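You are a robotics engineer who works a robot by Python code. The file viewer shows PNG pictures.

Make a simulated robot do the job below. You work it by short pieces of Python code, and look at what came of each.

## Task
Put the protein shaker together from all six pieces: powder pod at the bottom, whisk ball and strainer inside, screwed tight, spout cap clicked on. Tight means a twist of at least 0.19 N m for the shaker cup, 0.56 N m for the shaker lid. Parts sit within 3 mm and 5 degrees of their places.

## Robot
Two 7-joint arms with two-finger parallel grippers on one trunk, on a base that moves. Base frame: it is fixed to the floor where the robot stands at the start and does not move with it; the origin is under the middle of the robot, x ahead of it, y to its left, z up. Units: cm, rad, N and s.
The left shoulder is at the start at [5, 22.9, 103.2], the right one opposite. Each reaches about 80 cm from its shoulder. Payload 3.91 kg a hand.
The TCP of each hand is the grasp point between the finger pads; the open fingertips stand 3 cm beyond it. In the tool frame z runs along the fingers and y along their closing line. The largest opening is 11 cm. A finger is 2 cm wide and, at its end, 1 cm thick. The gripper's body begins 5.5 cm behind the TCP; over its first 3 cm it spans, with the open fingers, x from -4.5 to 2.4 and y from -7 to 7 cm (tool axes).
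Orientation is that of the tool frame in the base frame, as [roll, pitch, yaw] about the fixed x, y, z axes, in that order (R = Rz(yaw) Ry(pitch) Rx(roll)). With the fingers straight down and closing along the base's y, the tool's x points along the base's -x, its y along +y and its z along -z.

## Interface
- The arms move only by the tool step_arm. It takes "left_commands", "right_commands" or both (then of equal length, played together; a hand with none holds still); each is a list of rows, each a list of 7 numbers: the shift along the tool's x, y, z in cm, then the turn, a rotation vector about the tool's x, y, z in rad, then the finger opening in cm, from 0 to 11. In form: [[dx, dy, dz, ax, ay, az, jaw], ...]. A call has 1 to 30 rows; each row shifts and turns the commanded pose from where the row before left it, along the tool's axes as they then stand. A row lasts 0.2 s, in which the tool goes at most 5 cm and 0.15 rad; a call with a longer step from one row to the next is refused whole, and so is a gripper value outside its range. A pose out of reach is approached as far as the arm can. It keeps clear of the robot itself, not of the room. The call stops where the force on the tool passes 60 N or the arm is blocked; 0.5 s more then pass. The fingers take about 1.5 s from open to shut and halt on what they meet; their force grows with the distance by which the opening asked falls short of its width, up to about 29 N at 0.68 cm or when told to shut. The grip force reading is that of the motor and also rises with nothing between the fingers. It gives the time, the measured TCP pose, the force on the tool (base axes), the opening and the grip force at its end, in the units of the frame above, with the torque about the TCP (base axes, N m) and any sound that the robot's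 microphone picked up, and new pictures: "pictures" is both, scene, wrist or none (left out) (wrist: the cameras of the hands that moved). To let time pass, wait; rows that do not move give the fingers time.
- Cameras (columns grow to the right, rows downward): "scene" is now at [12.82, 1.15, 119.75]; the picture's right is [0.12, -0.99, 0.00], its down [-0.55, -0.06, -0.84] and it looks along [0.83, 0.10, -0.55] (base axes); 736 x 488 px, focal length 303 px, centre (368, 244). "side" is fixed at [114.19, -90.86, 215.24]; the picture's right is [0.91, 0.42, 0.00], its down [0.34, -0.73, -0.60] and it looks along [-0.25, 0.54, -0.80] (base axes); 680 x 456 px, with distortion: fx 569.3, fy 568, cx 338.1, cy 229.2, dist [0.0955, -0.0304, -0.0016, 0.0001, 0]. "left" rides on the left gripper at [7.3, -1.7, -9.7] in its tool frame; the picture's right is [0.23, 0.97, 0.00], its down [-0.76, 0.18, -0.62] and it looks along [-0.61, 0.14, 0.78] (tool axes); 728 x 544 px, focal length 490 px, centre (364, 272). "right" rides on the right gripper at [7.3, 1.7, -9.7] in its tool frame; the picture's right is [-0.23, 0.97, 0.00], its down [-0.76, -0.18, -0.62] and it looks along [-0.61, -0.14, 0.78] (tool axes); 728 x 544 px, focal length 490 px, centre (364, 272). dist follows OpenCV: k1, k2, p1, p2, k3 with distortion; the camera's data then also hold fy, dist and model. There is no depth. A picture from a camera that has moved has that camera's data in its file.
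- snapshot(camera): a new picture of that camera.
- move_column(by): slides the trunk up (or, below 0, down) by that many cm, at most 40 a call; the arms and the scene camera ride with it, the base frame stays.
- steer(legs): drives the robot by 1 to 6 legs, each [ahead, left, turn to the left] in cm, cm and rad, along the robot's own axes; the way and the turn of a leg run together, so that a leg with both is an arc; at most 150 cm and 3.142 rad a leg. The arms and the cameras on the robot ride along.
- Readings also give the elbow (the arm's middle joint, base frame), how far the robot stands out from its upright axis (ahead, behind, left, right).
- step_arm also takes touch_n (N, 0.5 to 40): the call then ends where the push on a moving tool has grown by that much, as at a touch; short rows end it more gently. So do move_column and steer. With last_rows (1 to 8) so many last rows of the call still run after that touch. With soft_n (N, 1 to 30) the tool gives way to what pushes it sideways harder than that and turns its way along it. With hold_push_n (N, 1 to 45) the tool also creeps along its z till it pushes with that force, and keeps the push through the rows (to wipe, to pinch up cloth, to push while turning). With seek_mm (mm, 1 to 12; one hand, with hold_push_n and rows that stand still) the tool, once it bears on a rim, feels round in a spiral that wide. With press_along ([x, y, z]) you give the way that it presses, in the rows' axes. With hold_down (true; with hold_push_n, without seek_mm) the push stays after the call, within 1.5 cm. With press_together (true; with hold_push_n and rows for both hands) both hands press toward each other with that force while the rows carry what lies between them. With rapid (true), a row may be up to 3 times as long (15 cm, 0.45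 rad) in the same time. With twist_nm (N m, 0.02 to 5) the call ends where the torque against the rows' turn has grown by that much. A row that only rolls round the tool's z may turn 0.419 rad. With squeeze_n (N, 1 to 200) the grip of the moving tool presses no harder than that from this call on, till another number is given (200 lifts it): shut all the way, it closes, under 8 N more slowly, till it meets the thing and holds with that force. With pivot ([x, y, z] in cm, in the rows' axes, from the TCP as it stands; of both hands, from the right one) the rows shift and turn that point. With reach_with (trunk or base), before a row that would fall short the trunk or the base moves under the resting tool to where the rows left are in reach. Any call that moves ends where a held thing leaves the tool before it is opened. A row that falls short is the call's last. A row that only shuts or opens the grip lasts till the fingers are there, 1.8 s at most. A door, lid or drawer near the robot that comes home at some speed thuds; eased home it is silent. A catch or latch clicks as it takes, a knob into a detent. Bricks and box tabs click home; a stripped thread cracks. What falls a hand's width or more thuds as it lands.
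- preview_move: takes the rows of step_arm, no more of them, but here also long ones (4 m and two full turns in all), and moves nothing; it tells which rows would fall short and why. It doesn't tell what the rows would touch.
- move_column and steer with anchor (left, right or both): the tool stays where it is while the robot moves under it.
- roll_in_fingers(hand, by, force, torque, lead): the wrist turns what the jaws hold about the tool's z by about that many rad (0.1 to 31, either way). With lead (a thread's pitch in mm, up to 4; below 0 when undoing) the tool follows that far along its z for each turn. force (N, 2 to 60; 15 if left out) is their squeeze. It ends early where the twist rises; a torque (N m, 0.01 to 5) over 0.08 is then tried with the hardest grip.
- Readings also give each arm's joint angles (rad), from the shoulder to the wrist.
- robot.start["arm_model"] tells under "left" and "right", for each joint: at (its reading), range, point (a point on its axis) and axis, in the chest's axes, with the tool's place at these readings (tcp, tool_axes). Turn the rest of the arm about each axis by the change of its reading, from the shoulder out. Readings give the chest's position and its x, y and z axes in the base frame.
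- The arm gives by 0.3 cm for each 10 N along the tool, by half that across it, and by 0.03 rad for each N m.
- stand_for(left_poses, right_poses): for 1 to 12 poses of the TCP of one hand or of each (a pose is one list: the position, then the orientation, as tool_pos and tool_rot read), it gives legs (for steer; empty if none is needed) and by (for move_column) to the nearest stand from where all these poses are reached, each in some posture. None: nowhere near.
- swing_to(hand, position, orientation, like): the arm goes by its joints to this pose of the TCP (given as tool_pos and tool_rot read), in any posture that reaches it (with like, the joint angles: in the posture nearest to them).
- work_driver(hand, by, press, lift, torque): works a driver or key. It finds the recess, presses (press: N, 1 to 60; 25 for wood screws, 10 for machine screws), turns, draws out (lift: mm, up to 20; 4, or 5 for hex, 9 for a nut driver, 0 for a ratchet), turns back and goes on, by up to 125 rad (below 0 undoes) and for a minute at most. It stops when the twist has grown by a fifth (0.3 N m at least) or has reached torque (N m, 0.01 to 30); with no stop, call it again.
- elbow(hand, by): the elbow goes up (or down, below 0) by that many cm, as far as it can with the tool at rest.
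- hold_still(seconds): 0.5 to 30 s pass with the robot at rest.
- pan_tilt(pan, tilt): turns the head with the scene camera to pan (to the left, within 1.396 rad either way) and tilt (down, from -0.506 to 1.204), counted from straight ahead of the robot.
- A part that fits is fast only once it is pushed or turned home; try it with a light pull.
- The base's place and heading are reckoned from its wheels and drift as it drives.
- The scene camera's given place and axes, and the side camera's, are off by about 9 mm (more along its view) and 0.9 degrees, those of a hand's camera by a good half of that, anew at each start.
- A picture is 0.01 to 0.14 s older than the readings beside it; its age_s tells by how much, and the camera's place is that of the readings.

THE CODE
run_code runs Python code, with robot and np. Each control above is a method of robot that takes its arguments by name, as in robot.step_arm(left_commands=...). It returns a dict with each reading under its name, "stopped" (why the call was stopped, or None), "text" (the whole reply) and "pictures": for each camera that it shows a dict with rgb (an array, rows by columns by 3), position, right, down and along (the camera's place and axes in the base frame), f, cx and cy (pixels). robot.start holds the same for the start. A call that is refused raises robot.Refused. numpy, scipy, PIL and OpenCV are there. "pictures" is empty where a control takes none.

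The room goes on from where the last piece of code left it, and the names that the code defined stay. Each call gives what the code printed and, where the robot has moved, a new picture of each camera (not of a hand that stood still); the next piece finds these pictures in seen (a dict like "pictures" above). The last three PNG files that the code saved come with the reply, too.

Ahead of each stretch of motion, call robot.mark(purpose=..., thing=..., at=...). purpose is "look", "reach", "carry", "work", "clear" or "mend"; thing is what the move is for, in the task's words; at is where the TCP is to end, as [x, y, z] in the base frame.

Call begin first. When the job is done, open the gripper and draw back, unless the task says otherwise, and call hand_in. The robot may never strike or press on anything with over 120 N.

Request:
begin()

```text
The code runs in /workdir/runs/start0.
clock: 0.0
left_tool_pos: [42.95, 32.83, 110.59]
left_tool_rot: [3.142, 0.0, 3.141]
left_contact_force: [0.3, -0.8, 0.1]
left_wrist_torque: [0.0, -0.02, 0.01]
left_gripper_width: 10.97
left_gripper_force: 0.0
left_joint angles: [-0.379, 2.389, 0.641, 1.506, 2.314, -1.698, 0.405]
left_elbow: [15.36, 43.53, 124.58]
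right_tool_pos: [40.89, -7.76, 106.51]
right_tool_rot: [3.141, 0.0, -3.141]
right_contact_force: [0.6, 0.6, 0.2]
right_wrist_torque: [-0.01, -0.02, -0.02]
right_gripper_width: 10.99
right_gripper_force: 0.1
right_joint angles: [1.957, 0.433, -1.342, 1.621, -1.178, 1.925, -1.841]
right_elbow: [31.73, -34.15, 114.75]
trunk travel left (down, up): [-25.2, 25.1]
robot x, y, heading: [0.22, 0.02, -0.0]
stands out: [47.4, 29.5, 50.5, 40.7]
chest position: [0.0, 0.0, 103.22]
chest axes: [[1.0, 0.0, 0.0], [0.0, 1.0, 0.0], [0.0, 0.0, 1.0]]
head pan, tilt: [0.115, 0.583]
at 0 s; pictures: scene, right, left, side
```

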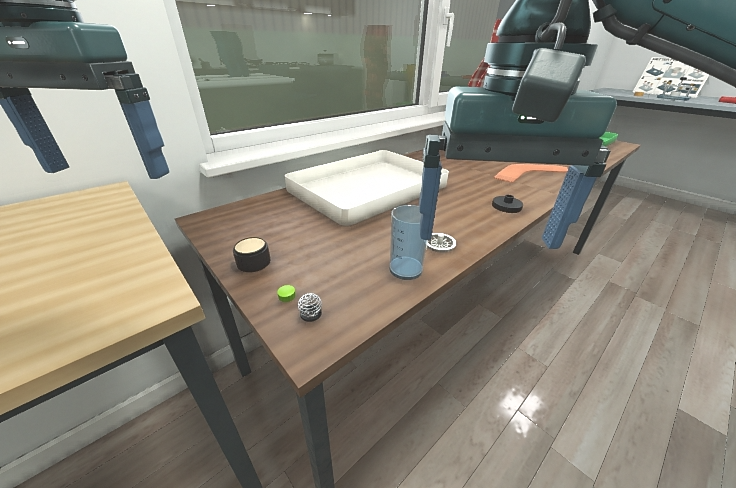

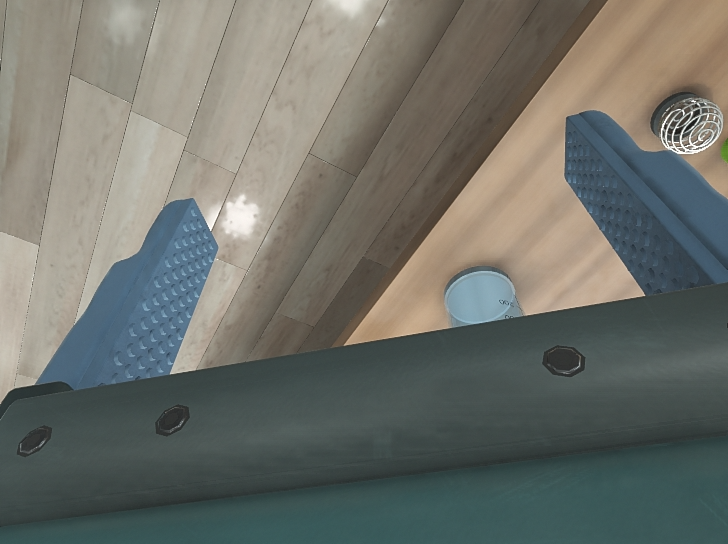

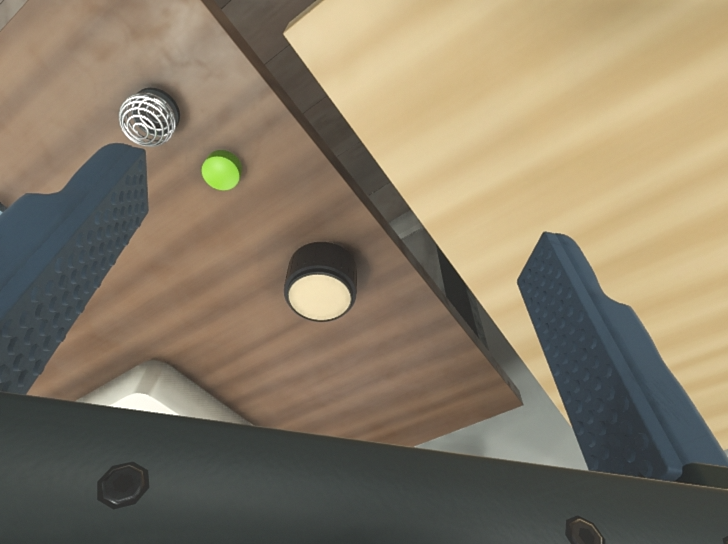

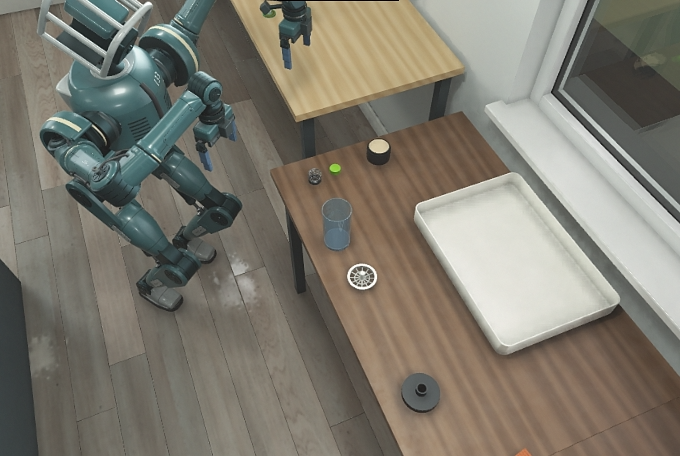

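```python
import numpy as np, cv2
from PIL import Image
s=robot.start
print(s.keys())
for k,v in s.items():
    if k not in('pictures','text'): print(k,v)
for k,p in s['pictures'].items():
    print(k,{a:(b if a!='rgb' else b.shape) for a,b in p.items()})
def crop(p,box,sc,name):
    im=Image.fromarray(p['rgb']).crop(box); im=im.resize((im.width*sc,im.height*sc),Image.LANCZOS); im.save(name)
P0=s['pictures']
crop(P0['scene'],(210,170,540,340),4,'a.png')
crop(P0['side'],(280,120,470,430),4,'b.png')
crop(P0['left'],(100,70,380,340),4,'c.png')
```

```text
dict_keys(['stopped', 'text', 'clock', 'left_tool_pos', 'left_tool_rot', 'left_contact_force', 'left_wrist_torque', 'left_gripper_width', 'left_gripper_force', 'left_joint angles', 'left_elbow', 'right_tool_pos', 'right_tool_rot', 'right_contact_force', 'right_wrist_torque', 'right_gripper_width', 'right_gripper_force', 'right_joint angles', 'right_elbow', 'trunk travel left (down, up)', 'robot x, y, heading', 'stands out', 'chest position', 'chest axes', 'head pan, tilt', 'pictures', 'arm_model'])
stopped None
clock 0.0
left_tool_pos [42.95, 32.83, 110.59]
left_tool_rot [3.142, 0.0, 3.141]
left_contact_force [0.3, -0.8, 0.1]
left_wrist_torque [0.0, -0.02, 0.01]
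left_gripper_width 10.97
left_gripper_force 0.0
left_joint angles [-0.379, 2.389, 0.641, 1.506, 2.314, -1.698, 0.405]
left_elbow [15.36, 43.53, 124.58]
right_tool_pos [40.89, -7.76, 106.51]
right_tool_rot [3.141, 0.0, -3.141]
right_contact_force [0.6, 0.6, 0.2]
right_wrist_torque [-0.01, -0.02, -0.02]
right_gripper_width 10.99
right_gripper_force 0.1
right_joint angles [1.957, 0.433, -1.342, 1.621, -1.178, 1.925, -1.841]
right_elbow [31.73, -34.15, 114.75]
trunk travel left (down, up) [-25.2, 25.1]
robot x, y, heading [0.22, 0.02, -0.0]
stands out [47.4, 29.5, 50.5, 40.7]
chest position [0.0, 0.0, 103.22]
chest axes [[1.0, 0.0, 0.0], [0.0, 1.0, 0.0], [0.0, 0.0, 1.0]]
head pan, tilt [0.115, 0.583]
arm_model {'left': {'at': [-0.37856, 2.3897, 0.64001, 1.5057, 2.31483, -1.69768, 0.40509], 'range': [[-1.15192, 2.96706], [-0.40143, 2.56563], [-2.56563, 2.56563], [0.03491, 2.51327], [-2.86234, 2.86234], [-2.00713, 2.00713], [-3.00197, 3.00197]], 'point': [[5.0, 16.46, 0.0], [5.0, 22.9, 0.0], [7.51, 29.25, 6.31], [15.16, 43.2, 21.2], [24.34, 40.87, 23.76], [42.94, 32.9, 26.34], [42.94, 32.9, 20.84]], 'axis': [[0.0, -1.0, 0.0], [0.9292, 0.0, -0.3696], [-0.27, -0.683, -0.6787], [0.3524, 0.5858, -0.7298], [-0.9117, 0.3908, -0.1265], [-0.394, -0.9191, 0.0], [0.0, 0.0, 1.0]], 'slides': [False, False, False, False, False, False, False], 'tcp': [42.94, 32.9, 7.34], 'tool_axes': [[-1.0, -0.0001, 0.0], [-0.0001, 1.0, 0.0], [0.0, 0.0, -1.0]]}, 'right': {'at': [1.95617, 0.43354, -1.34198, 1.62106, -1.17792, 1.92457, -1.8422], 'range': [[-1.15192, 2.96706], [-0.40143, 2.56563], [-2.56563, 2.56563], [0.03491, 2.51327], [-2.86234, 2.86234], [-2.00713, 2.00713], [-3.00197, 3.00197]], 'point': [[5.0, -16.46, 0.0], [5.0, -22.9, 0.0], [12.82, -26.81, 3.17], [31.66, -34.15, 11.3], [35.78, -26.23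, 15.34], [40.9, -7.79, 22.41], [40.9, -7.79, 16.91]], 'axis': [[0.0, -1.0, 0.0], [0.3758, 0.0, -0.9267], [0.841, -0.42, 0.3411], [-0.4544, -0.2059, 0.8667], [0.2512, 0.9038, 0.3464], [-0.9635, 0.2677, 0.0001], [-0.0001, 0.0, -1.0]], 'slides': [False, False, False, False, False, False, False], 'tcp': [40.9, -7.79, 3.41], 'tool_axes': [[-1.0, -0.0003, 0.0001], [-0.0003, 1.0, 0.0], [-0.0001, 0.0, -1.0]]}}
scene {'position': array([ 12.82,   1.15, 119.75]), 'right': array([ 0.1157, -0.9933,  0.    ]), 'down': array([-0.5462, -0.0636, -0.8352]), 'along': array([ 0.8296,  0.0967, -0.5499]), 'f': 302.8, 'cx': 368.0, 'cy': 244.0, 'age_s': 0.031, 'rgb': (488, 736, 3)}
right {'position': array([ 33.66,  -6.13, 116.38]), 'right': array([2.271e-01, 9.739e-01, 2.000e-04]), 'down': array([ 0.7626, -0.178 ,  0.622 ]), 'along': array([ 0.6058, -0.1411, -0.7829]), 'f': 489.6, 'cx': 364.0, 'cy': 272.0, 'age_s': 0.028, 'rgb': (544, 728, 3)}
left {'position': array([ 35.55,  31.17, 120.22]), 'right': array([-2.271e-01,  9.739e-01,  4.000e-04]), 'down': array([0.7621, 0.1774, 0.6226]), 'along': array([ 0.6063,  0.1417, -0.7826]), 'f': 489.6, 'cx': 364.0, 'cy': 272.0, 'age_s': 0.029, 'rgb': (544, 728, 3)}
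side {'position': array([114.19, -90.86, 215.24]), 'right': array([0.9071, 0.4208, 0.    ]), 'down': array([ 0.3381, -0.7288, -0.5955]), 'along': array([-0.2506,  0.5402, -0.8034]), 'f': 569.3, 'cx': 338.1, 'cy': 229.2, 'fy': 568.0, 'dist': array([ 0.0955, -0.0304, -0.0016,  0.0001,  0.    ]), 'model': 'radial', 'age_s': 0.087, 'rgb': (456, 680, 3)}
at 0 s; pictures: a.png, b.png, c.png
```

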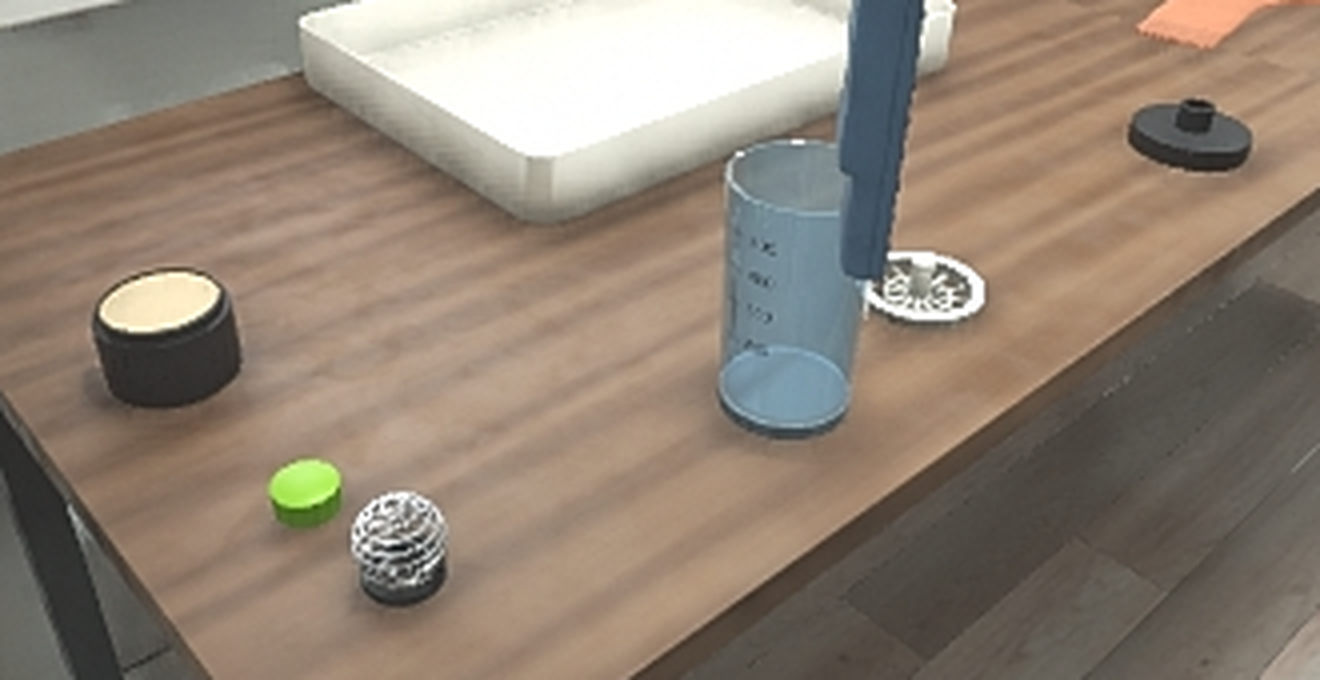

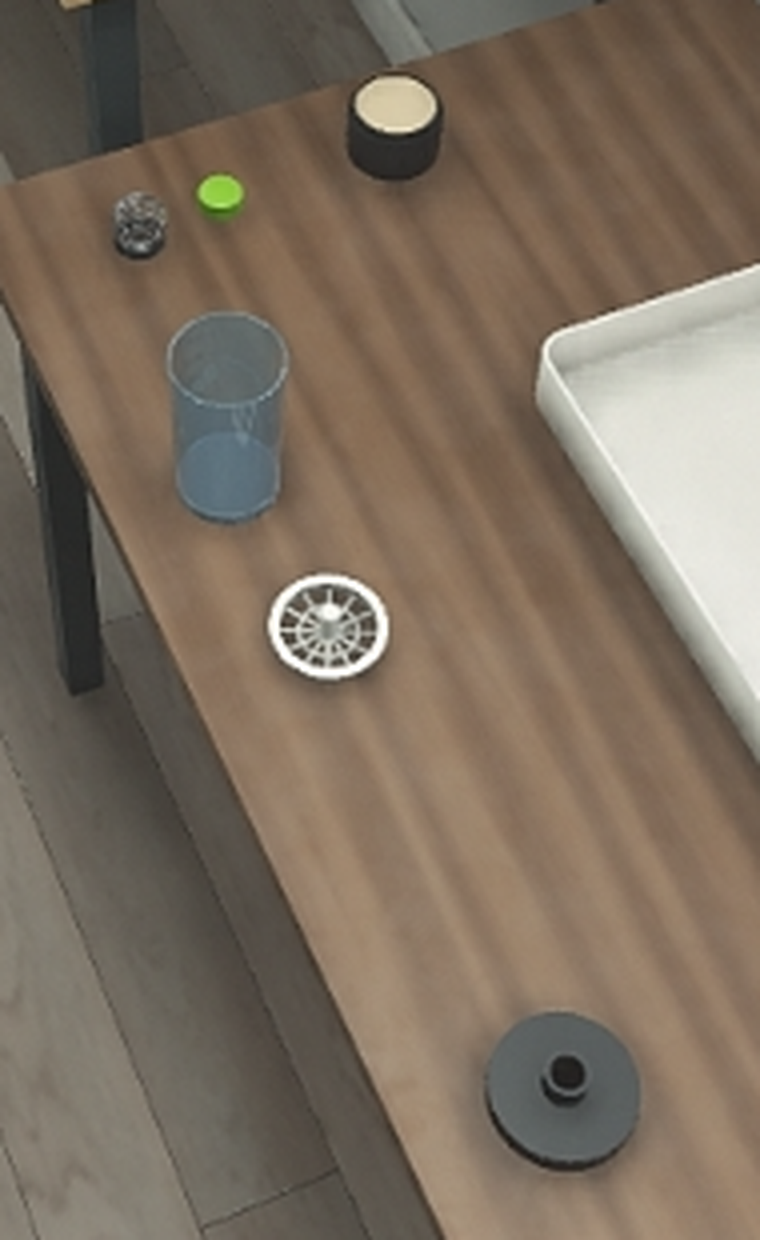

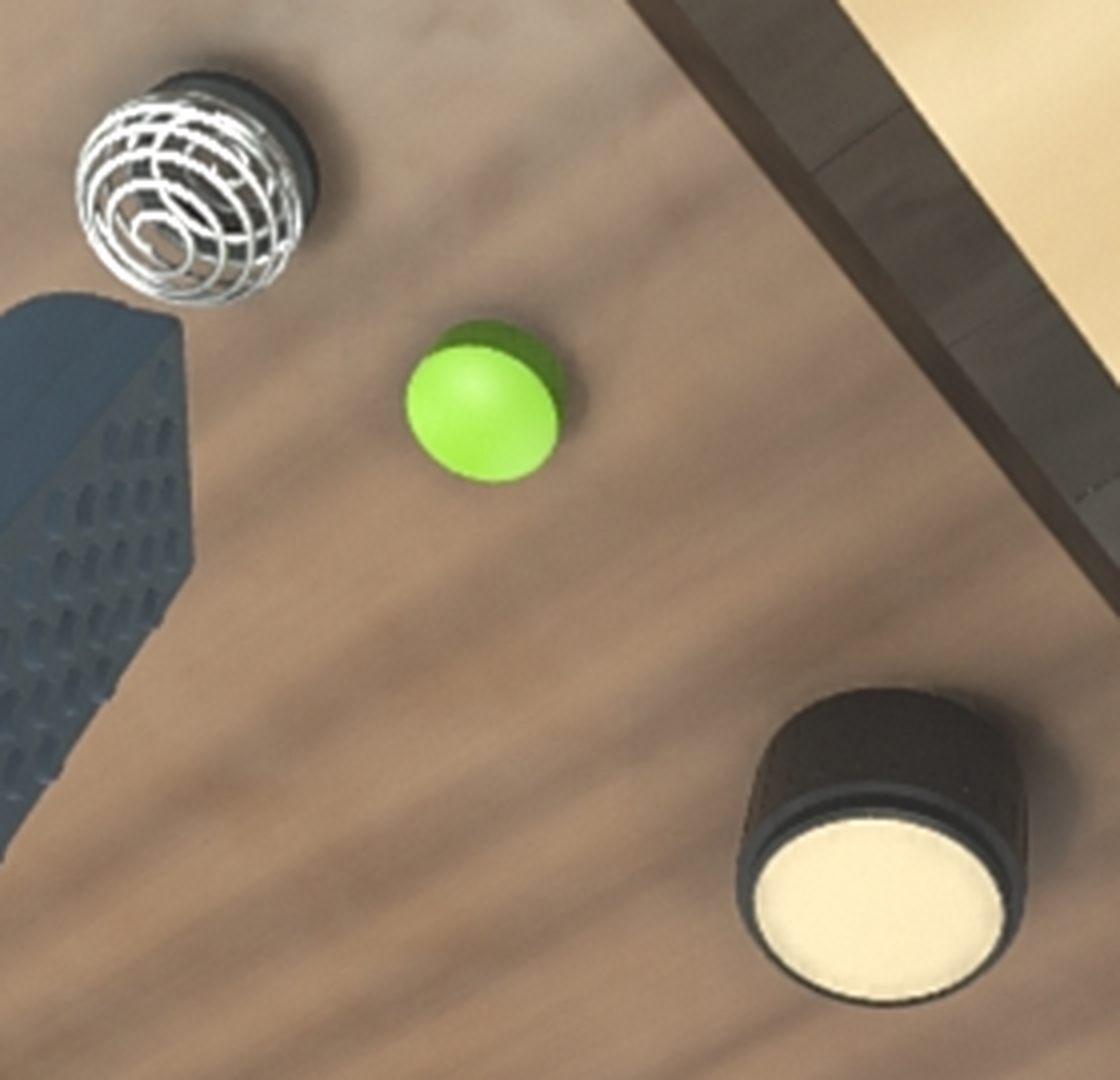

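```python
from scipy.spatial.transform import Rotation as Rot
from scipy.optimize import least_squares
def ray(p,u,v):
    if 'dist' in p:
        K=np.array([[p['f'],0,p['cx']],[0,p['fy'],p['cy']],[0,0,1]])
        x,y=cv2.undistortPoints(np.array([[[u,v]]],float),K,np.array(p['dist']))[0,0]
    else:
        x=(u-p['cx'])/p['f']; y=(v-p['cy'])/p['f']
    d=np.array(p['along'])+x*np.array(p['right'])+y*np.array(p['down'])
    return np.array(p['position'],float),d/np.linalg.norm(d)
def proj(p,X):
    X=np.atleast_2d(X)-np.array(p['position'])
    z=X@p['along']; x=X@p['right']/z; y=X@p['down']/z
    if 'dist' in p:
        k1,k2,p1,p2,k3=p['dist']; r2=x*x+y*y; f=1+k1*r2+k2*r2**2+k3*r2**3
        x,y=x*f+2*p1*x*y+p2*(r2+2*x*x), y*f+p1*(r2+2*y*y)+2*p2*x*y
        return np.c_[p['cx']+p['f']*x,p['cy']+p['fy']*y]
    return np.c_[p['cx']+p['f']*x,p['cy']+p['f']*y]
def tri(obs):
    A=np.zeros((3,3));b=np.zeros(3);rs=[]
    for p,u,v in obs:
        o,d=ray(p,u,v);M=np.eye(3)-np.outer(d,d);A+=M;b+=M@o;rs.append((o,M))
    X=np.linalg.solve(A,b)
    return X.round(2),[round(float(np.linalg.norm(M@(X-o))),2) for o,M in rs]
def onz(p,u,v,z):
    o,d=ray(p,u,v);return o+d*(z-o[2])/d[2]
sc,sd,L,R_=P0['scene'],P0['side'],P0['left'],P0['right']
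A=lambda x,y:(sc,210+x/4-.5,170+y/4-.5)
B=lambda x,y:(sd,280+x/4-.5,120+y/4-.5)
C=lambda x,y:(L,100+x/4-.5,70+y/4-.5)
print('pod top',tri([A(161,302),B(396,103),C(879,909)]))
print('cap top',tri([A(305,484),B(220,191),C(482,413)]))
print('ball',tri([A(399,541),B(140,218),C(190,198),(R_,691,126)]))
print('cup top',tri([A(795,177),B(228,358)]))
print('cup floor',tri([A(785,387),B(228,474),(R_,480,296)]))
print('strainer',tri([A(922,288),B(329,626)]))
print('spout top',tri([A(1197,106),B(567,1072)]))
print('lid top',tri([A(1190,128),B(564,1085)]))
print('corner near',tri([(sc,300,388),(sd,271,168)]))
print('corner far',tri([(sc,175,218),(sd,461,111),(L,523,404)]))
print('light table corner',tri([(sc,201,307),(sd,295,115),(L,284,33)]))
```

```text
pod top (array([69.64, 35.37, 80.9 ]), [1.17, 0.75, 1.14])
cap top (array([59.22, 23.57, 77.32]), [1.22, 0.7, 1.1])
ball (array([54.99, 17.09, 77.94]), [1.18, 1.11, 1.04, 0.77])
cup top (array([71.53, -0.46, 89.52]), [0.34, 0.34])
cup floor (array([71.48, -1.11, 75.63]), [0.38, 0.81, 0.63])
strainer (array([83.68, -9.81, 75.44]), [0.53, 0.53])
spout top (array([110.45, -34.36,  77.84]), [0.22, 0.22])
lid top (array([110.52, -34.35,  75.78]), [0.18, 0.18])
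corner near (array([39.31, 15.95, 74.77]), [1.1, 1.1])
corner far (array([88.22, 68.71, 75.66]), [1.16, 0.34, 1.19])
light table corner (array([42.67, 28.99, 88.55]), [1.29, 0.97, 1.13])
at 0 s; pictures: none, as the robot has not moved
```

```python
crop(P0['scene'],(400,0,660,260),4,'a.png')
crop(P0['side'],(20,0,330,330),4,'b.png')
crop(P0['scene'],(0,0,200,200),4,'c.png')
zt=74.5
for nm,p,pts in [('front side',sd,[(271,168),(330,299),(401,455)]),('front scene',sc,[(300,388),(450,281),(639,146)]),('left side',sd,[(271,168),(461,111)]),('left scene',sc,[(300,388),(175,218)])]:
    Q=np.array([onz(p,u,v,zt) for u,v in pts]); d=Q[-1]-Q[0]; print(nm,Q.round(1).tolist(),np.arctan2(d[1],d[0]))
print('tray',tri([(sc,345,209),(sd,416,205)]),tri([(sc,447,171),(sd,503,349)]))
AM=robot.start['arm_model']
def fk(hand,q,full=False):
    m=AM[hand]; T=np.eye(4); pts=[]
    for i in range(7):
        a=np.array(m['axis'][i]);a=a/np.linalg.norm(a);p=np.array(m['point'][i])
        pts.append((T@np.r_[p,1])[:3])
        Rm=Rot.from_rotvec(a*(q[i]-m['at'][i])).as_matrix()
        Ti=np.eye(4);Ti[:3,:3]=Rm;Ti[:3,3]=p-Rm@p
        T=T@Ti
    pos=(T@np.r_[m['tcp'],1])[:3]; Rr=T[:3,:3]@np.array(m['tool_axes']).T
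    return (pos,Rr,np.array(pts)) if full else (pos,Rr)
for h in('left','right'):
    p,Rr,pts=fk(h,np.zeros(7),True);print(h,p.round(1),Rr.round(2),pts.round(1))
```

```text
front side [[39.3, 17.4, 74.5], [78.5, -19.5, 74.5], [111.6, -50.1, 74.5]] -0.751573265977633
front scene [[38.8, 15.0, 74.5], [67.9, -11.3, 74.5], [192.5, -123.7, 74.5]] -0.7344054921585319
left side [[39.3, 17.4, 74.5], [88.1, 70.5, 74.5]] 0.8272192105054871
left scene [[38.8, 15.0, 74.5], [88.8, 70.7, 74.5]] 0.8398883817387887
tray (array([89.76, 17.18, 80.66]), [0.54, 0.54]) (array([126.02, -16.05,  79.69]), [0.46, 0.46])
left [  5.   22.9 -80. ] [[-1. -0.  0.]
 [-0.  1. -0.]
 [-0. -0. -1.]] [[  5.   16.5   0. ]
 [  5.   22.9   0. ]
 [  5.   22.9  -9.3]
 [  7.   22.9 -31. ]
 [  5.   22.9 -40.6]
 [  5.   22.9 -61. ]
 [  5.   22.9 -66.5]]
right [  5.  -22.9 -80. ] [[-1.  0. -0.]
 [ 0.  1.  0.]
 [ 0.  0. -1.]] [[  5.  -16.5   0. ]
 [  5.  -22.9   0. ]
 [  5.  -22.9  -9.3]
 [  7.  -22.9 -31. ]
 [  5.  -22.9 -40.6]
 [  5.  -22.9 -61. ]
 [  5.  -22.9 -66.5]]
at 0 s; pictures: a.png, b.png, c.png
```

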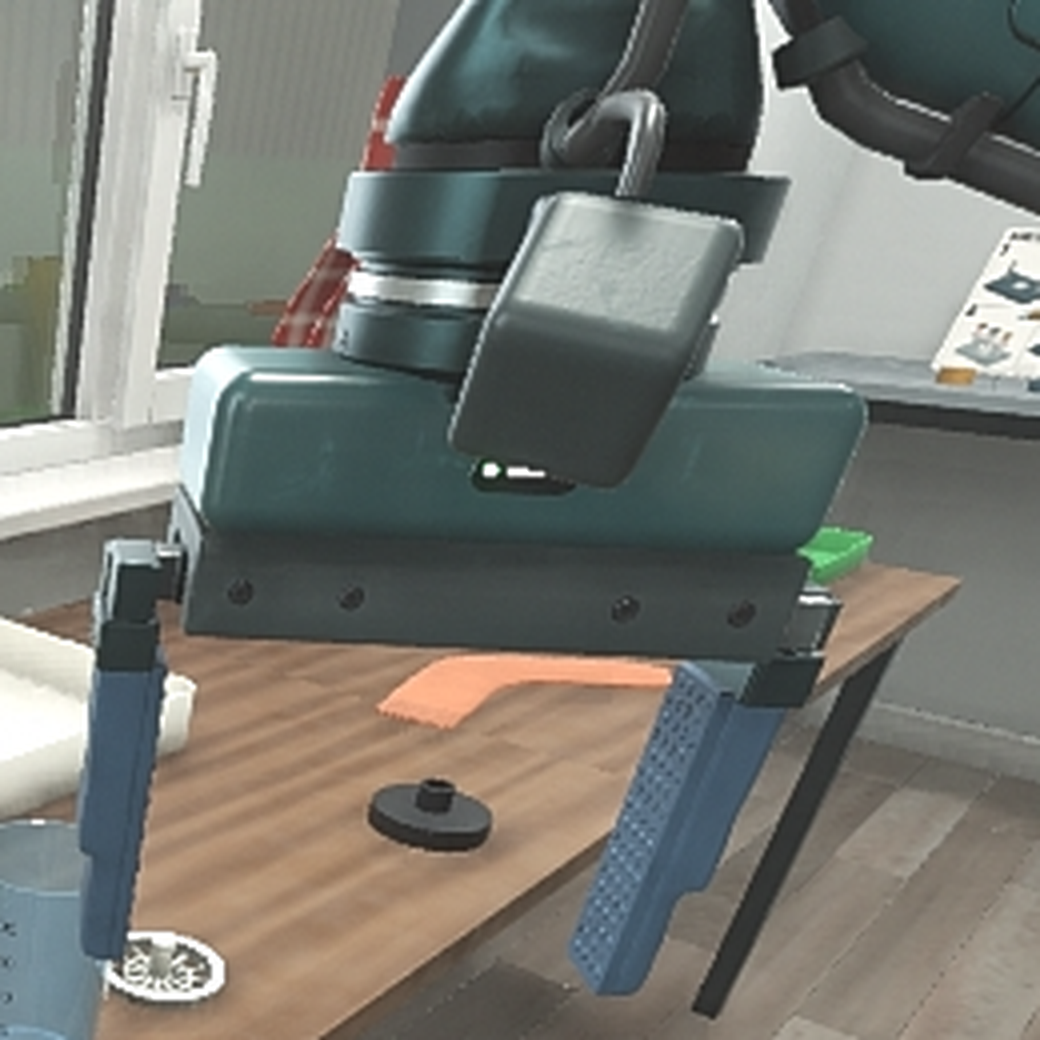

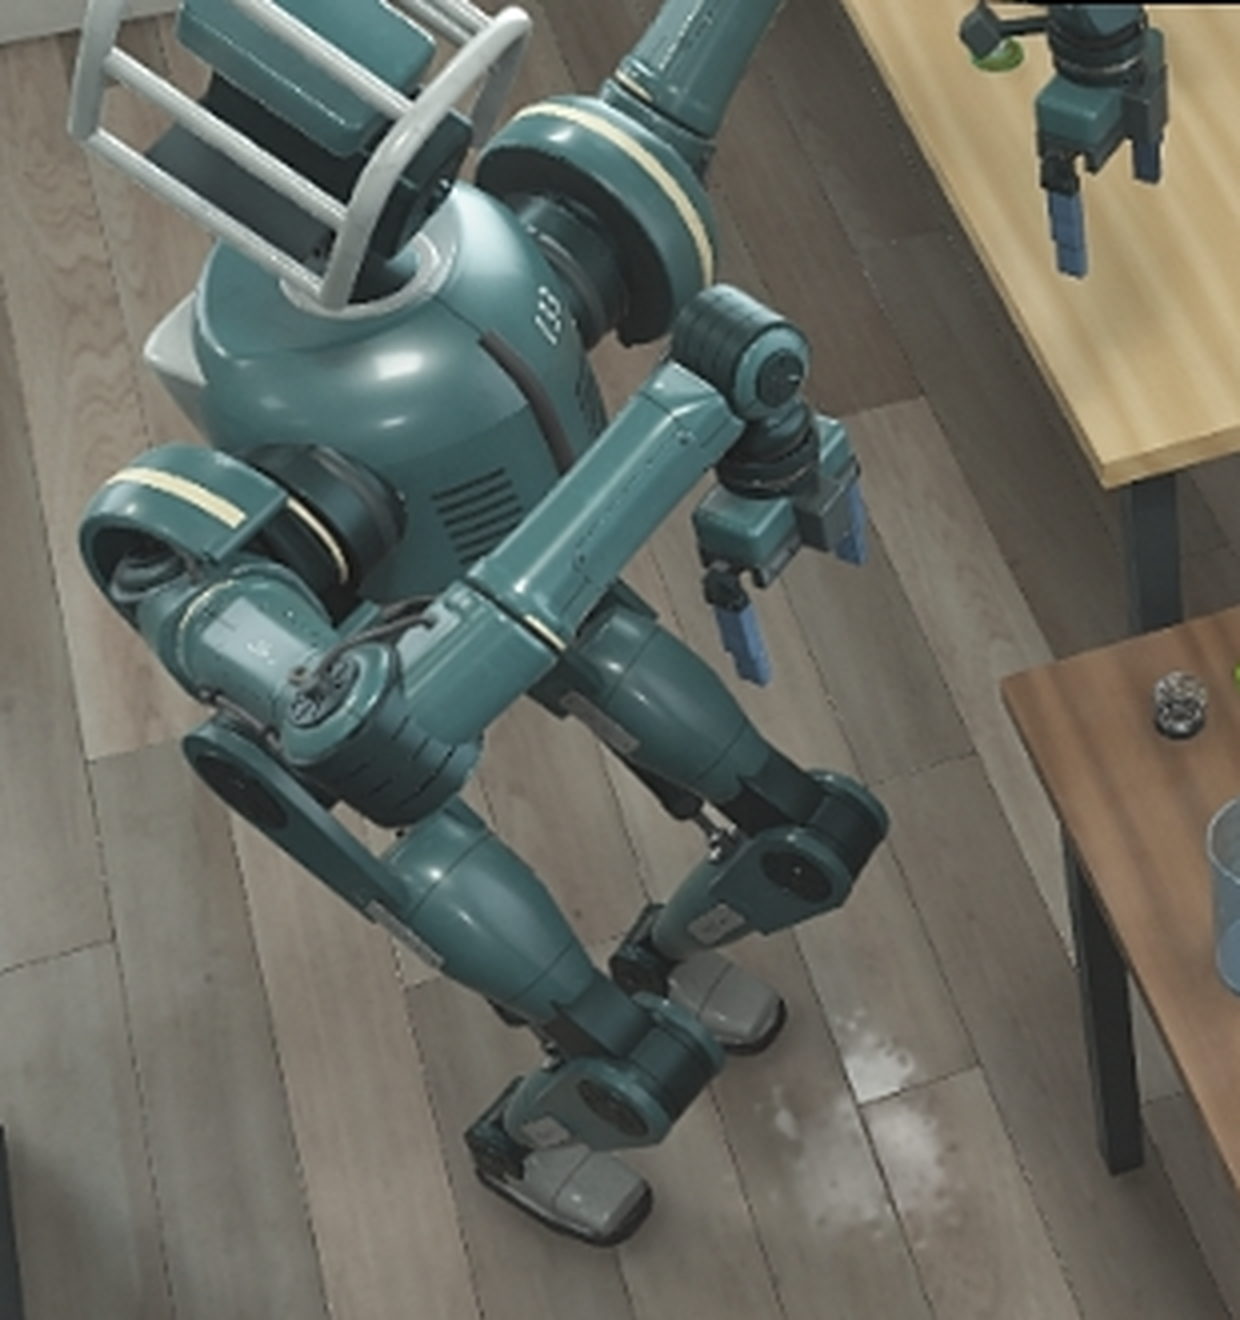

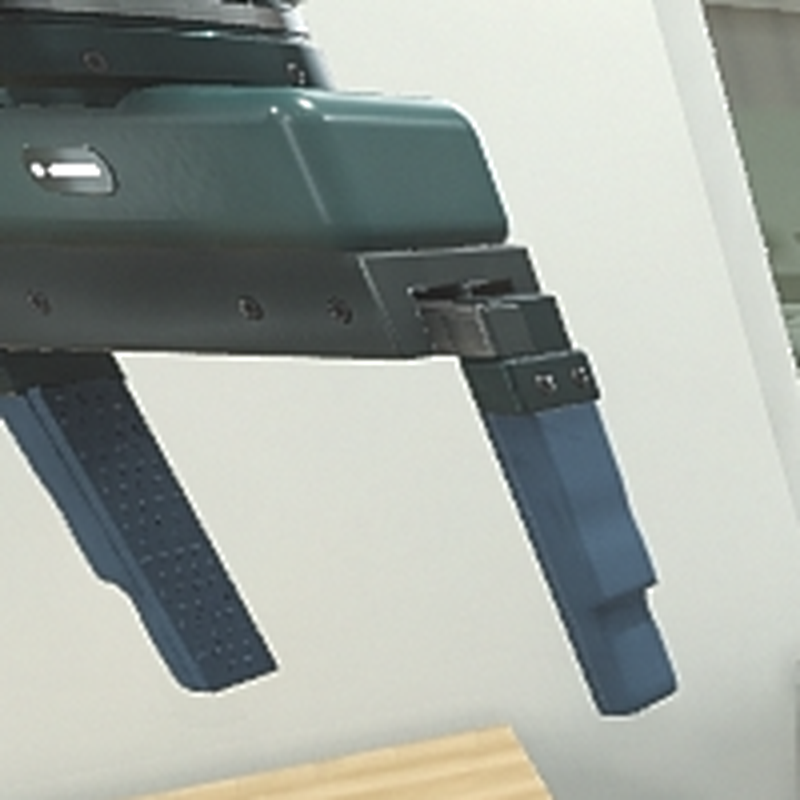

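```python
def Rtool(yaw,pitch):
    # approach heading yaw, pitched down by pitch; tool x (camera side) up / forward
    z=np.array([np.cos(pitch)*np.cos(yaw),np.cos(pitch)*np.sin(yaw),-np.sin(pitch)])
    x=np.array([np.sin(pitch)*np.cos(yaw),np.sin(pitch)*np.sin(yaw),np.cos(pitch)])
    return np.c_[x,np.cross(z,x),z]
def ik(hand,pos,Rr,q0,elb=None,w=0.02):
    lo,hi=np.array(AM[hand]['range']).T
    def f(q):
        p,Rq,pts=fk(hand,q,True)
        r=np.r_[p-pos,30*Rot.from_matrix(Rr.T@Rq).as_rotvec()]
        return np.r_[r,w*(q-q0)] if elb is None else np.r_[r,0.01*(pts[3]-elb)]
    s=least_squares(f,np.clip(q0,lo+1e-3,hi-1e-3),bounds=(lo,hi))
    return s.x,np.linalg.norm(s.fun[:6])
def allik(hand,pos,Rr,elb,n=14):
    rng=np.random.default_rng(0);lo,hi=np.array(AM[hand]['range']).T;out=[]
    for i in range(n):
        q,e=ik(hand,pos,Rr,rng.uniform(lo,hi),elb)
        if e<0.2 and not any(np.abs(q-o).max()<0.3 for o in out): out.append(q)
    return out
d=np.radians
cz=113.2
for nm,h,pos,Rr in [('pod grasp','left',[63.3,32.2,78.2],Rtool(d(22),d(20))),('pod hold','left',[45.8,5.5,78.2],Rtool(d(-50),d(20))),
    ('ball','left',[41.5,31,79.5],Rtool(d(-50),d(90))),('ball in','left',[47,4,102],Rtool(d(-70),d(90))),
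    ('cup hold','left',[47,4,84],Rtool(d(-55),d(5))),
    ('cup grasp','right',[39.4,6.8,89],Rtool(d(200),d(90))),('lid grasp','right',[41.5,-44.5,78],Rtool(d(150),d(90))),('lid on','right',[47,4,100],Rtool(d(190),d(90)))]:
    sg=1 if h=='left' else -1
    for q in allik(h,np.array(pos)-[0,0,cz],Rr,np.array([15,45*sg,-10])):
        print(nm,q.round(2),(fk(h,q,True)[2][3]+[0,0,cz]).round(0))
print(onz(sd,20,283,0),onz(sd,36,455,0))
```

```text
pod grasp [ 0.88  0.69 -1.41  1.32 -0.3  -0.98 -1.3 ] [24. 41. 97.]
pod grasp [ 1.5  -0.33  2.57  1.32 -2.56  0.74 -2.75] [ 34.  14. 110.]
pod grasp [ 0.88  0.69 -1.41  1.32  2.84  0.98  1.84] [24. 41. 97.]
pod hold [ 0.45  0.73 -1.12  1.8  -2.86  0.18  0.48] [16. 42. 92.]
pod hold [ 0.29  0.65 -0.89  1.8   0.76 -0.26  3.  ] [14. 40. 89.]
pod hold [ 0.79  0.79 -1.56  1.8  -0.74 -0.25 -1.42] [22. 44. 97.]
ball [ 0.74  1.04 -1.    1.84 -1.99  1.51 -0.18] [ 17.  49. 101.]
ball [ 1.92 -0.33  2.57  1.84  1.37  0.67 -2.11] [ 33.  14. 122.]
ball [-1.07  2.53  0.24  1.84  1.92 -0.54  3.  ] [ 28.  40. 124.]
ball [ 1.92 -0.33  2.57  1.84 -1.77 -0.67  1.03] [ 33.  14. 122.]
ball [-1.15  2.35  0.45  1.84 -1.43  0.73 -0.06] [ 26.  44. 121.]
ball in [ 1.43  0.27 -1.13  1.53 -1.73  1.96 -0.02] [ 35.  29. 110.]
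cup hold [ 0.53  0.74 -1.15  1.77  0.65  0.1  -3.  ] [18. 42. 93.]
cup grasp [ 1.19  0.04 -1.32  1.58  1.18 -1.79  1.1 ] [ 34. -22. 102.]
cup grasp [ 1.19  0.04 -1.32  1.58 -1.96  1.79 -2.04] [ 34. -22. 102.]
lid grasp [ 0.47  1.16 -0.66  1.6   1.2  -1.43  0.8 ] [ 13. -51. 102.]
lid grasp [ 1.89  0.13  2.57  1.6  -2.11 -0.6  -0.74] [ 35. -28. 121.]
lid grasp [ 0.47  1.16 -0.66  1.6  -1.94  1.43 -2.34] [ 13. -51. 102.]
lid grasp [1.89 0.13 2.57 1.6  1.03 0.6  2.4 ] [ 35. -28. 121.]
lid on [ 1.44  0.04 -1.19  1.35  1.35 -1.9   1.07] [ 36. -22. 110.]
lid on [ 1.44  0.04 -1.19  1.35 -1.8   1.9  -2.08] [ 36. -22. 110.]
[-64.61077865 -29.85521809   0.        ] [ -7.98086406 -81.89335994   0.        ]
at 0 s; pictures: none, as the robot has not moved
```

```python
def show(r,keys=None):
    print(r['text'])
om=0.83; D=np.array([47.7-0.22,-33.7])
c,s_=np.cos(om/2),np.sin(om/2)
v=np.array([[c,s_],[-s_,c]])@D*(om/2)/np.sin(om/2); print(v)
robot.mark(purpose='reach',thing='shaker cup and powder pod',at=[81,-8.8,118.5])
r=robot.move_column(by=12); print(r['stopped'],r['stands out'])
r=robot.steer(legs=[[float(v[0]),float(v[1]),om]]); show(r)
```

```text
[ 30.73693388 -51.4469553 ]
None [47.5, 29.5, 50.5, 40.7]
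clock: 7.1
left_tool_pos: [52.08, 20.24, 122.58]
left_tool_rot: [3.14, 0.0, -2.31]
left_contact_force: [-0.7, -0.9, -0.1]
left_wrist_torque: [0.01, -0.04, 0.01]
left_gripper_width: 10.97
left_gripper_force: 0.1
left_joint angles: [-0.379, 2.389, 0.639, 1.508, 2.314, -1.696, 0.405]
left_elbow: [25.79, 6.64, 136.67]
right_tool_pos: [80.92, -8.74, 118.62]
right_tool_rot: [-3.141, 0.0, -2.309]
right_contact_force: [0.5, 0.5, 0.4]
right_wrist_torque: [0.02, 0.03, -0.03]
right_gripper_width: 10.99
right_gripper_force: 0.0
right_joint angles: [1.955, 0.435, -1.342, 1.621, -1.18, 1.923, -1.841]
right_elbow: [93.91, -33.17, 126.64]
trunk travel left (down, up): [-37.3, 13.0]
robot x, y, heading: [47.7, -34.16, 0.827]
stands out: [47.4, 29.5, 50.5, 40.7]
chest position: [47.5, -33.74, 115.31]
chest axes: [[0.6729, 0.7397, 0.0004], [-0.7397, 0.6729, -0.0001], [-0.0004, -0.0003, 1.0]]
head pan, tilt: [0.115, 0.583]
at 7 s; pictures: scene, right, left, side
```

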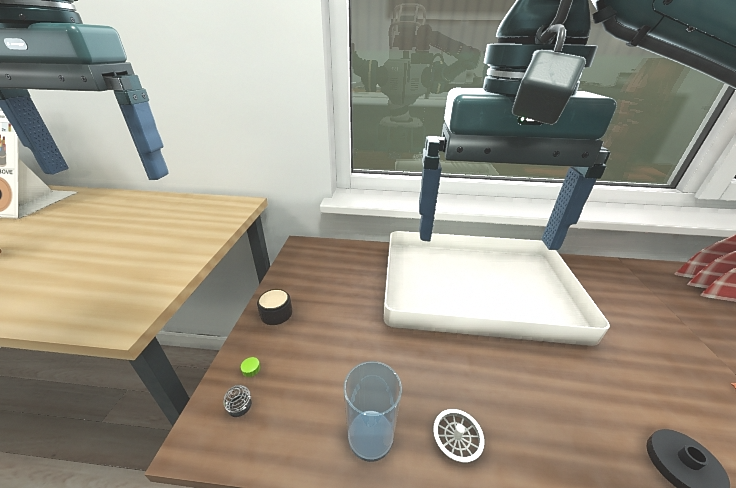

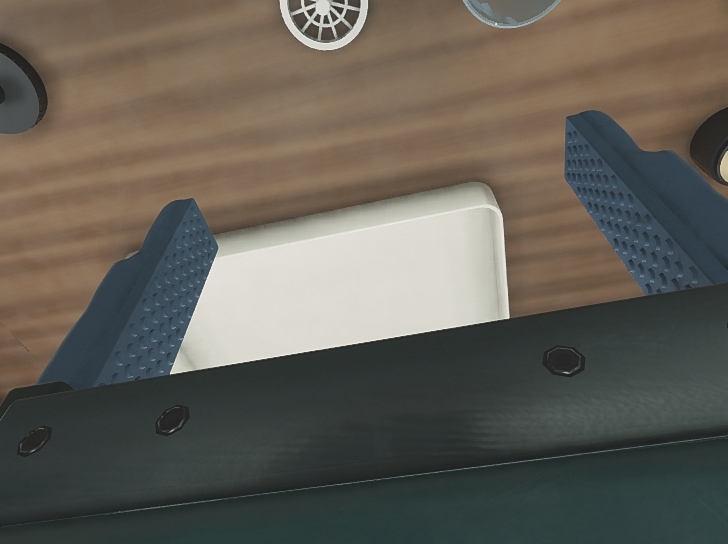

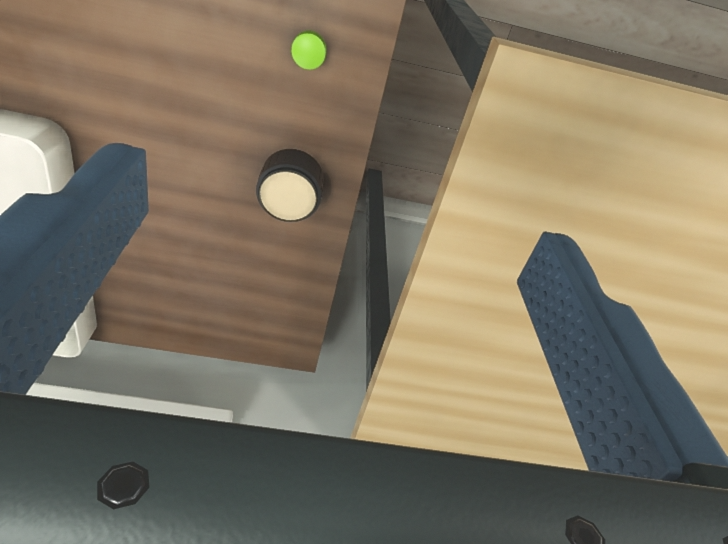

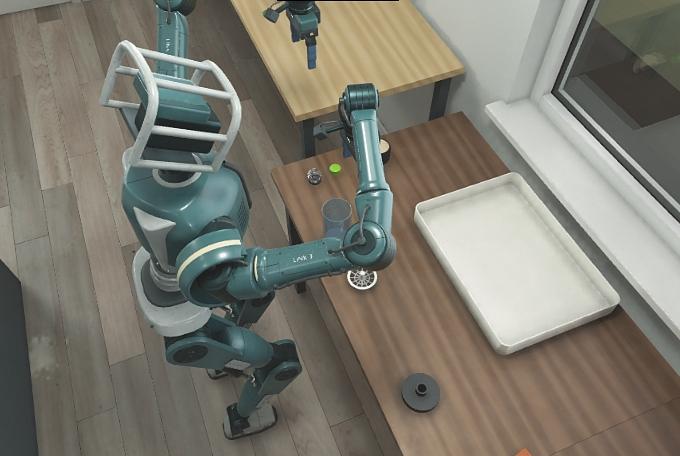

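```python
P1=dict(seen); r1=r
robot.mark(purpose='look',thing='protein shaker pieces',at=r['right_tool_pos'])
r=robot.pan_tilt(pan=0.0,tilt=0.86); r2=r
print(r['text'])
```

```text
clock: 8.3
left_tool_pos: [52.13, 20.26, 122.56]
left_tool_rot: [3.14, 0.0, -2.31]
left_contact_force: [-0.4, 0.8, 0.2]
left_wrist_torque: [-0.03, -0.01, -0.04]
left_gripper_width: 10.97
left_gripper_force: 0.0
left_joint angles: [-0.379, 2.389, 0.639, 1.508, 2.314, -1.696, 0.405]
left_elbow: [25.79, 6.64, 136.67]
right_tool_pos: [80.97, -8.71, 118.6]
right_tool_rot: [-3.141, 0.0, -2.309]
right_contact_force: [0.1, -0.4, -0.3]
right_wrist_torque: [0.02, 0.05, -0.04]
right_gripper_width: 10.99
right_gripper_force: 0.0
right_joint angles: [1.955, 0.435, -1.342, 1.621, -1.18, 1.923, -1.841]
right_elbow: [93.91, -33.17, 126.64]
trunk travel left (down, up): [-37.3, 13.0]
robot x, y, heading: [47.72, -34.16, 0.827]
stands out: [47.5, 29.5, 50.5, 40.7]
chest position: [47.55, -33.72, 115.31]
chest axes: [[0.6729, 0.7397, 0.0], [-0.7397, 0.6729, 0.0], [0.0, 0.0, 1.0]]
head pan, tilt: [-0.002, 0.86]
at 8 s; pictures: scene, side
```

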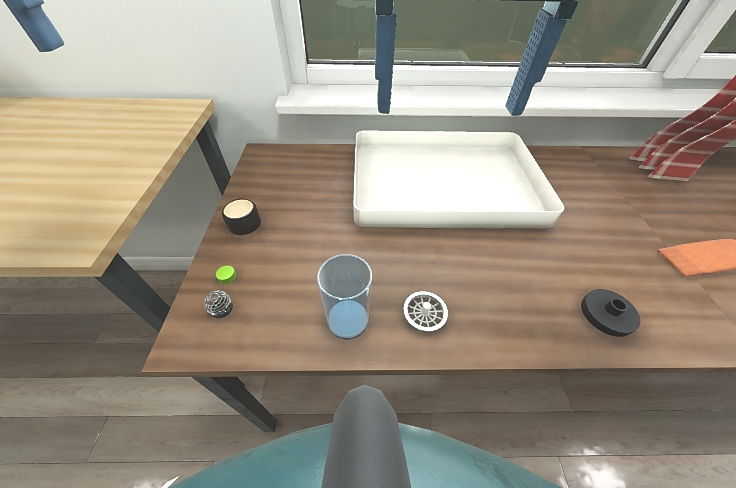

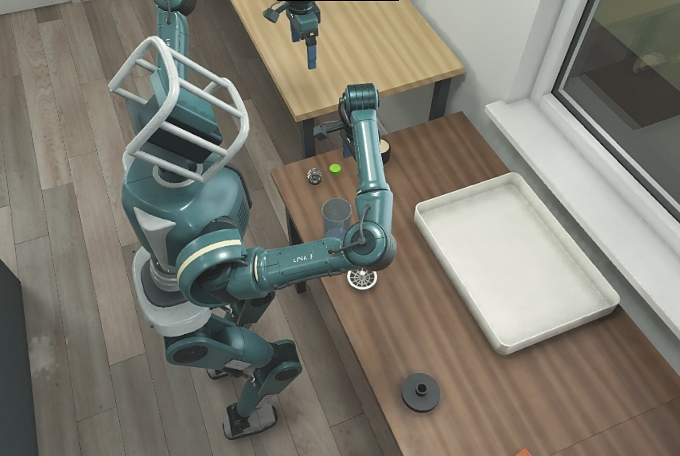

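```python
P2=dict(seen)
print(P2.keys())
def pose(r,h): return np.array(r[h+'_tool_pos'],float),Rot.from_euler('xyz',r[h+'_tool_rot']).as_matrix()
for h in('left','right'):
  for rr,PP in((robot.start,P0),(r1,P1)):
    p,Rr=pose(rr,h);c=PP[h]
    print(h,(Rr.T@(c['position']-p)).round(2),(Rr.T@np.c_[c['right'],c['down'],c['along']]).T.round(4).tolist())
def zoom(p,box,sc,pts=None,curves=None):
    im=cv2.resize(np.ascontiguousarray(p['rgb'][box[1]:box[3],box[0]:box[2]]),None,fx=sc,fy=sc,interpolation=cv2.INTER_CUBIC)
    f=lambda q:((np.array(q)-box[:2]+.5)*sc-.5)
    if pts is not None:
        for q in pts: cv2.circle(im,tuple(int(round(a)) for a in f(q)),3,(255,0,0),-1)
    if curves is not None:
        for cv_ in curves:
            for q in f(cv_):
                if np.all(np.abs(q)<1e4): cv2.circle(im,tuple(int(round(a)) for a in q),1,(255,0,0),-1)
    return im
def save(ims,name,cols=None):
    if not isinstance(ims,list): ims=[ims]
    cols=cols or len(ims)
    H=max(i.shape[0] for i in ims);W=max(i.shape[1] for i in ims);rows=-(-len(ims)//cols)
    o=np.zeros((H*rows,W*cols,3),np.uint8)
    for k,i in enumerate(ims): o[k//cols*H:k//cols*H+i.shape[0],k%cols*W:k%cols*W+i.shape[1]]=i
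    Image.fromarray(o).save(name)
ims=[]
for h,boxes in(('left',[(70,120,190,240),(490,210,610,330)]),('right',[(130,170,250,290),(530,90,650,210)])):
    p,Rr=pose(r1,h)
    tips=np.array([[x,y,3] for y in(-5.5,5.5) for x in(1,-1)])
    uv=proj(P1[h],p+tips@Rr.T);print(h,uv.round(1).tolist())
    for b in boxes: ims.append(zoom(P1[h],b,5,uv))
save(ims,'a.png',2)
save([zoom(P2['scene'],(190,185,470,350),4),zoom(P2['scene'],(560,270,660,350),8)],'b.png',1)
```

```text
dict_keys(['scene', 'right', 'left', 'side'])
left [ 7.4  -1.67 -9.63] [[0.2277, 0.9738, -0.0008], [-0.762, 0.1776, -0.6227], [-0.6062, 0.1424, 0.7825]]
left [ 7.28 -1.66 -9.61] [[0.2269, 0.9739, 0.0015], [-0.7628, 0.1787, -0.6213], [-0.6054, 0.1399, 0.7835]]
right [ 7.23  1.64 -9.87] [[-0.2277, 0.9738, 0.0004], [-0.7625, -0.1781, -0.6221], [-0.6057, -0.1419, 0.7828]]
right [ 7.36  1.84 -9.75] [[-0.2271, 0.9739, -0.0021], [-0.7615, -0.1789, -0.623], [-0.6071, -0.1399, 0.7822]]
left [[172.3, 133.1], [173.0, 196.8], [549.5, 213.2], [521.4, 264.6]]
right [[175.1, 213.1], [203.2, 263.9], [547.0, 134.0], [547.0, 196.8]]
at 8 s; pictures: a.png, b.png
```

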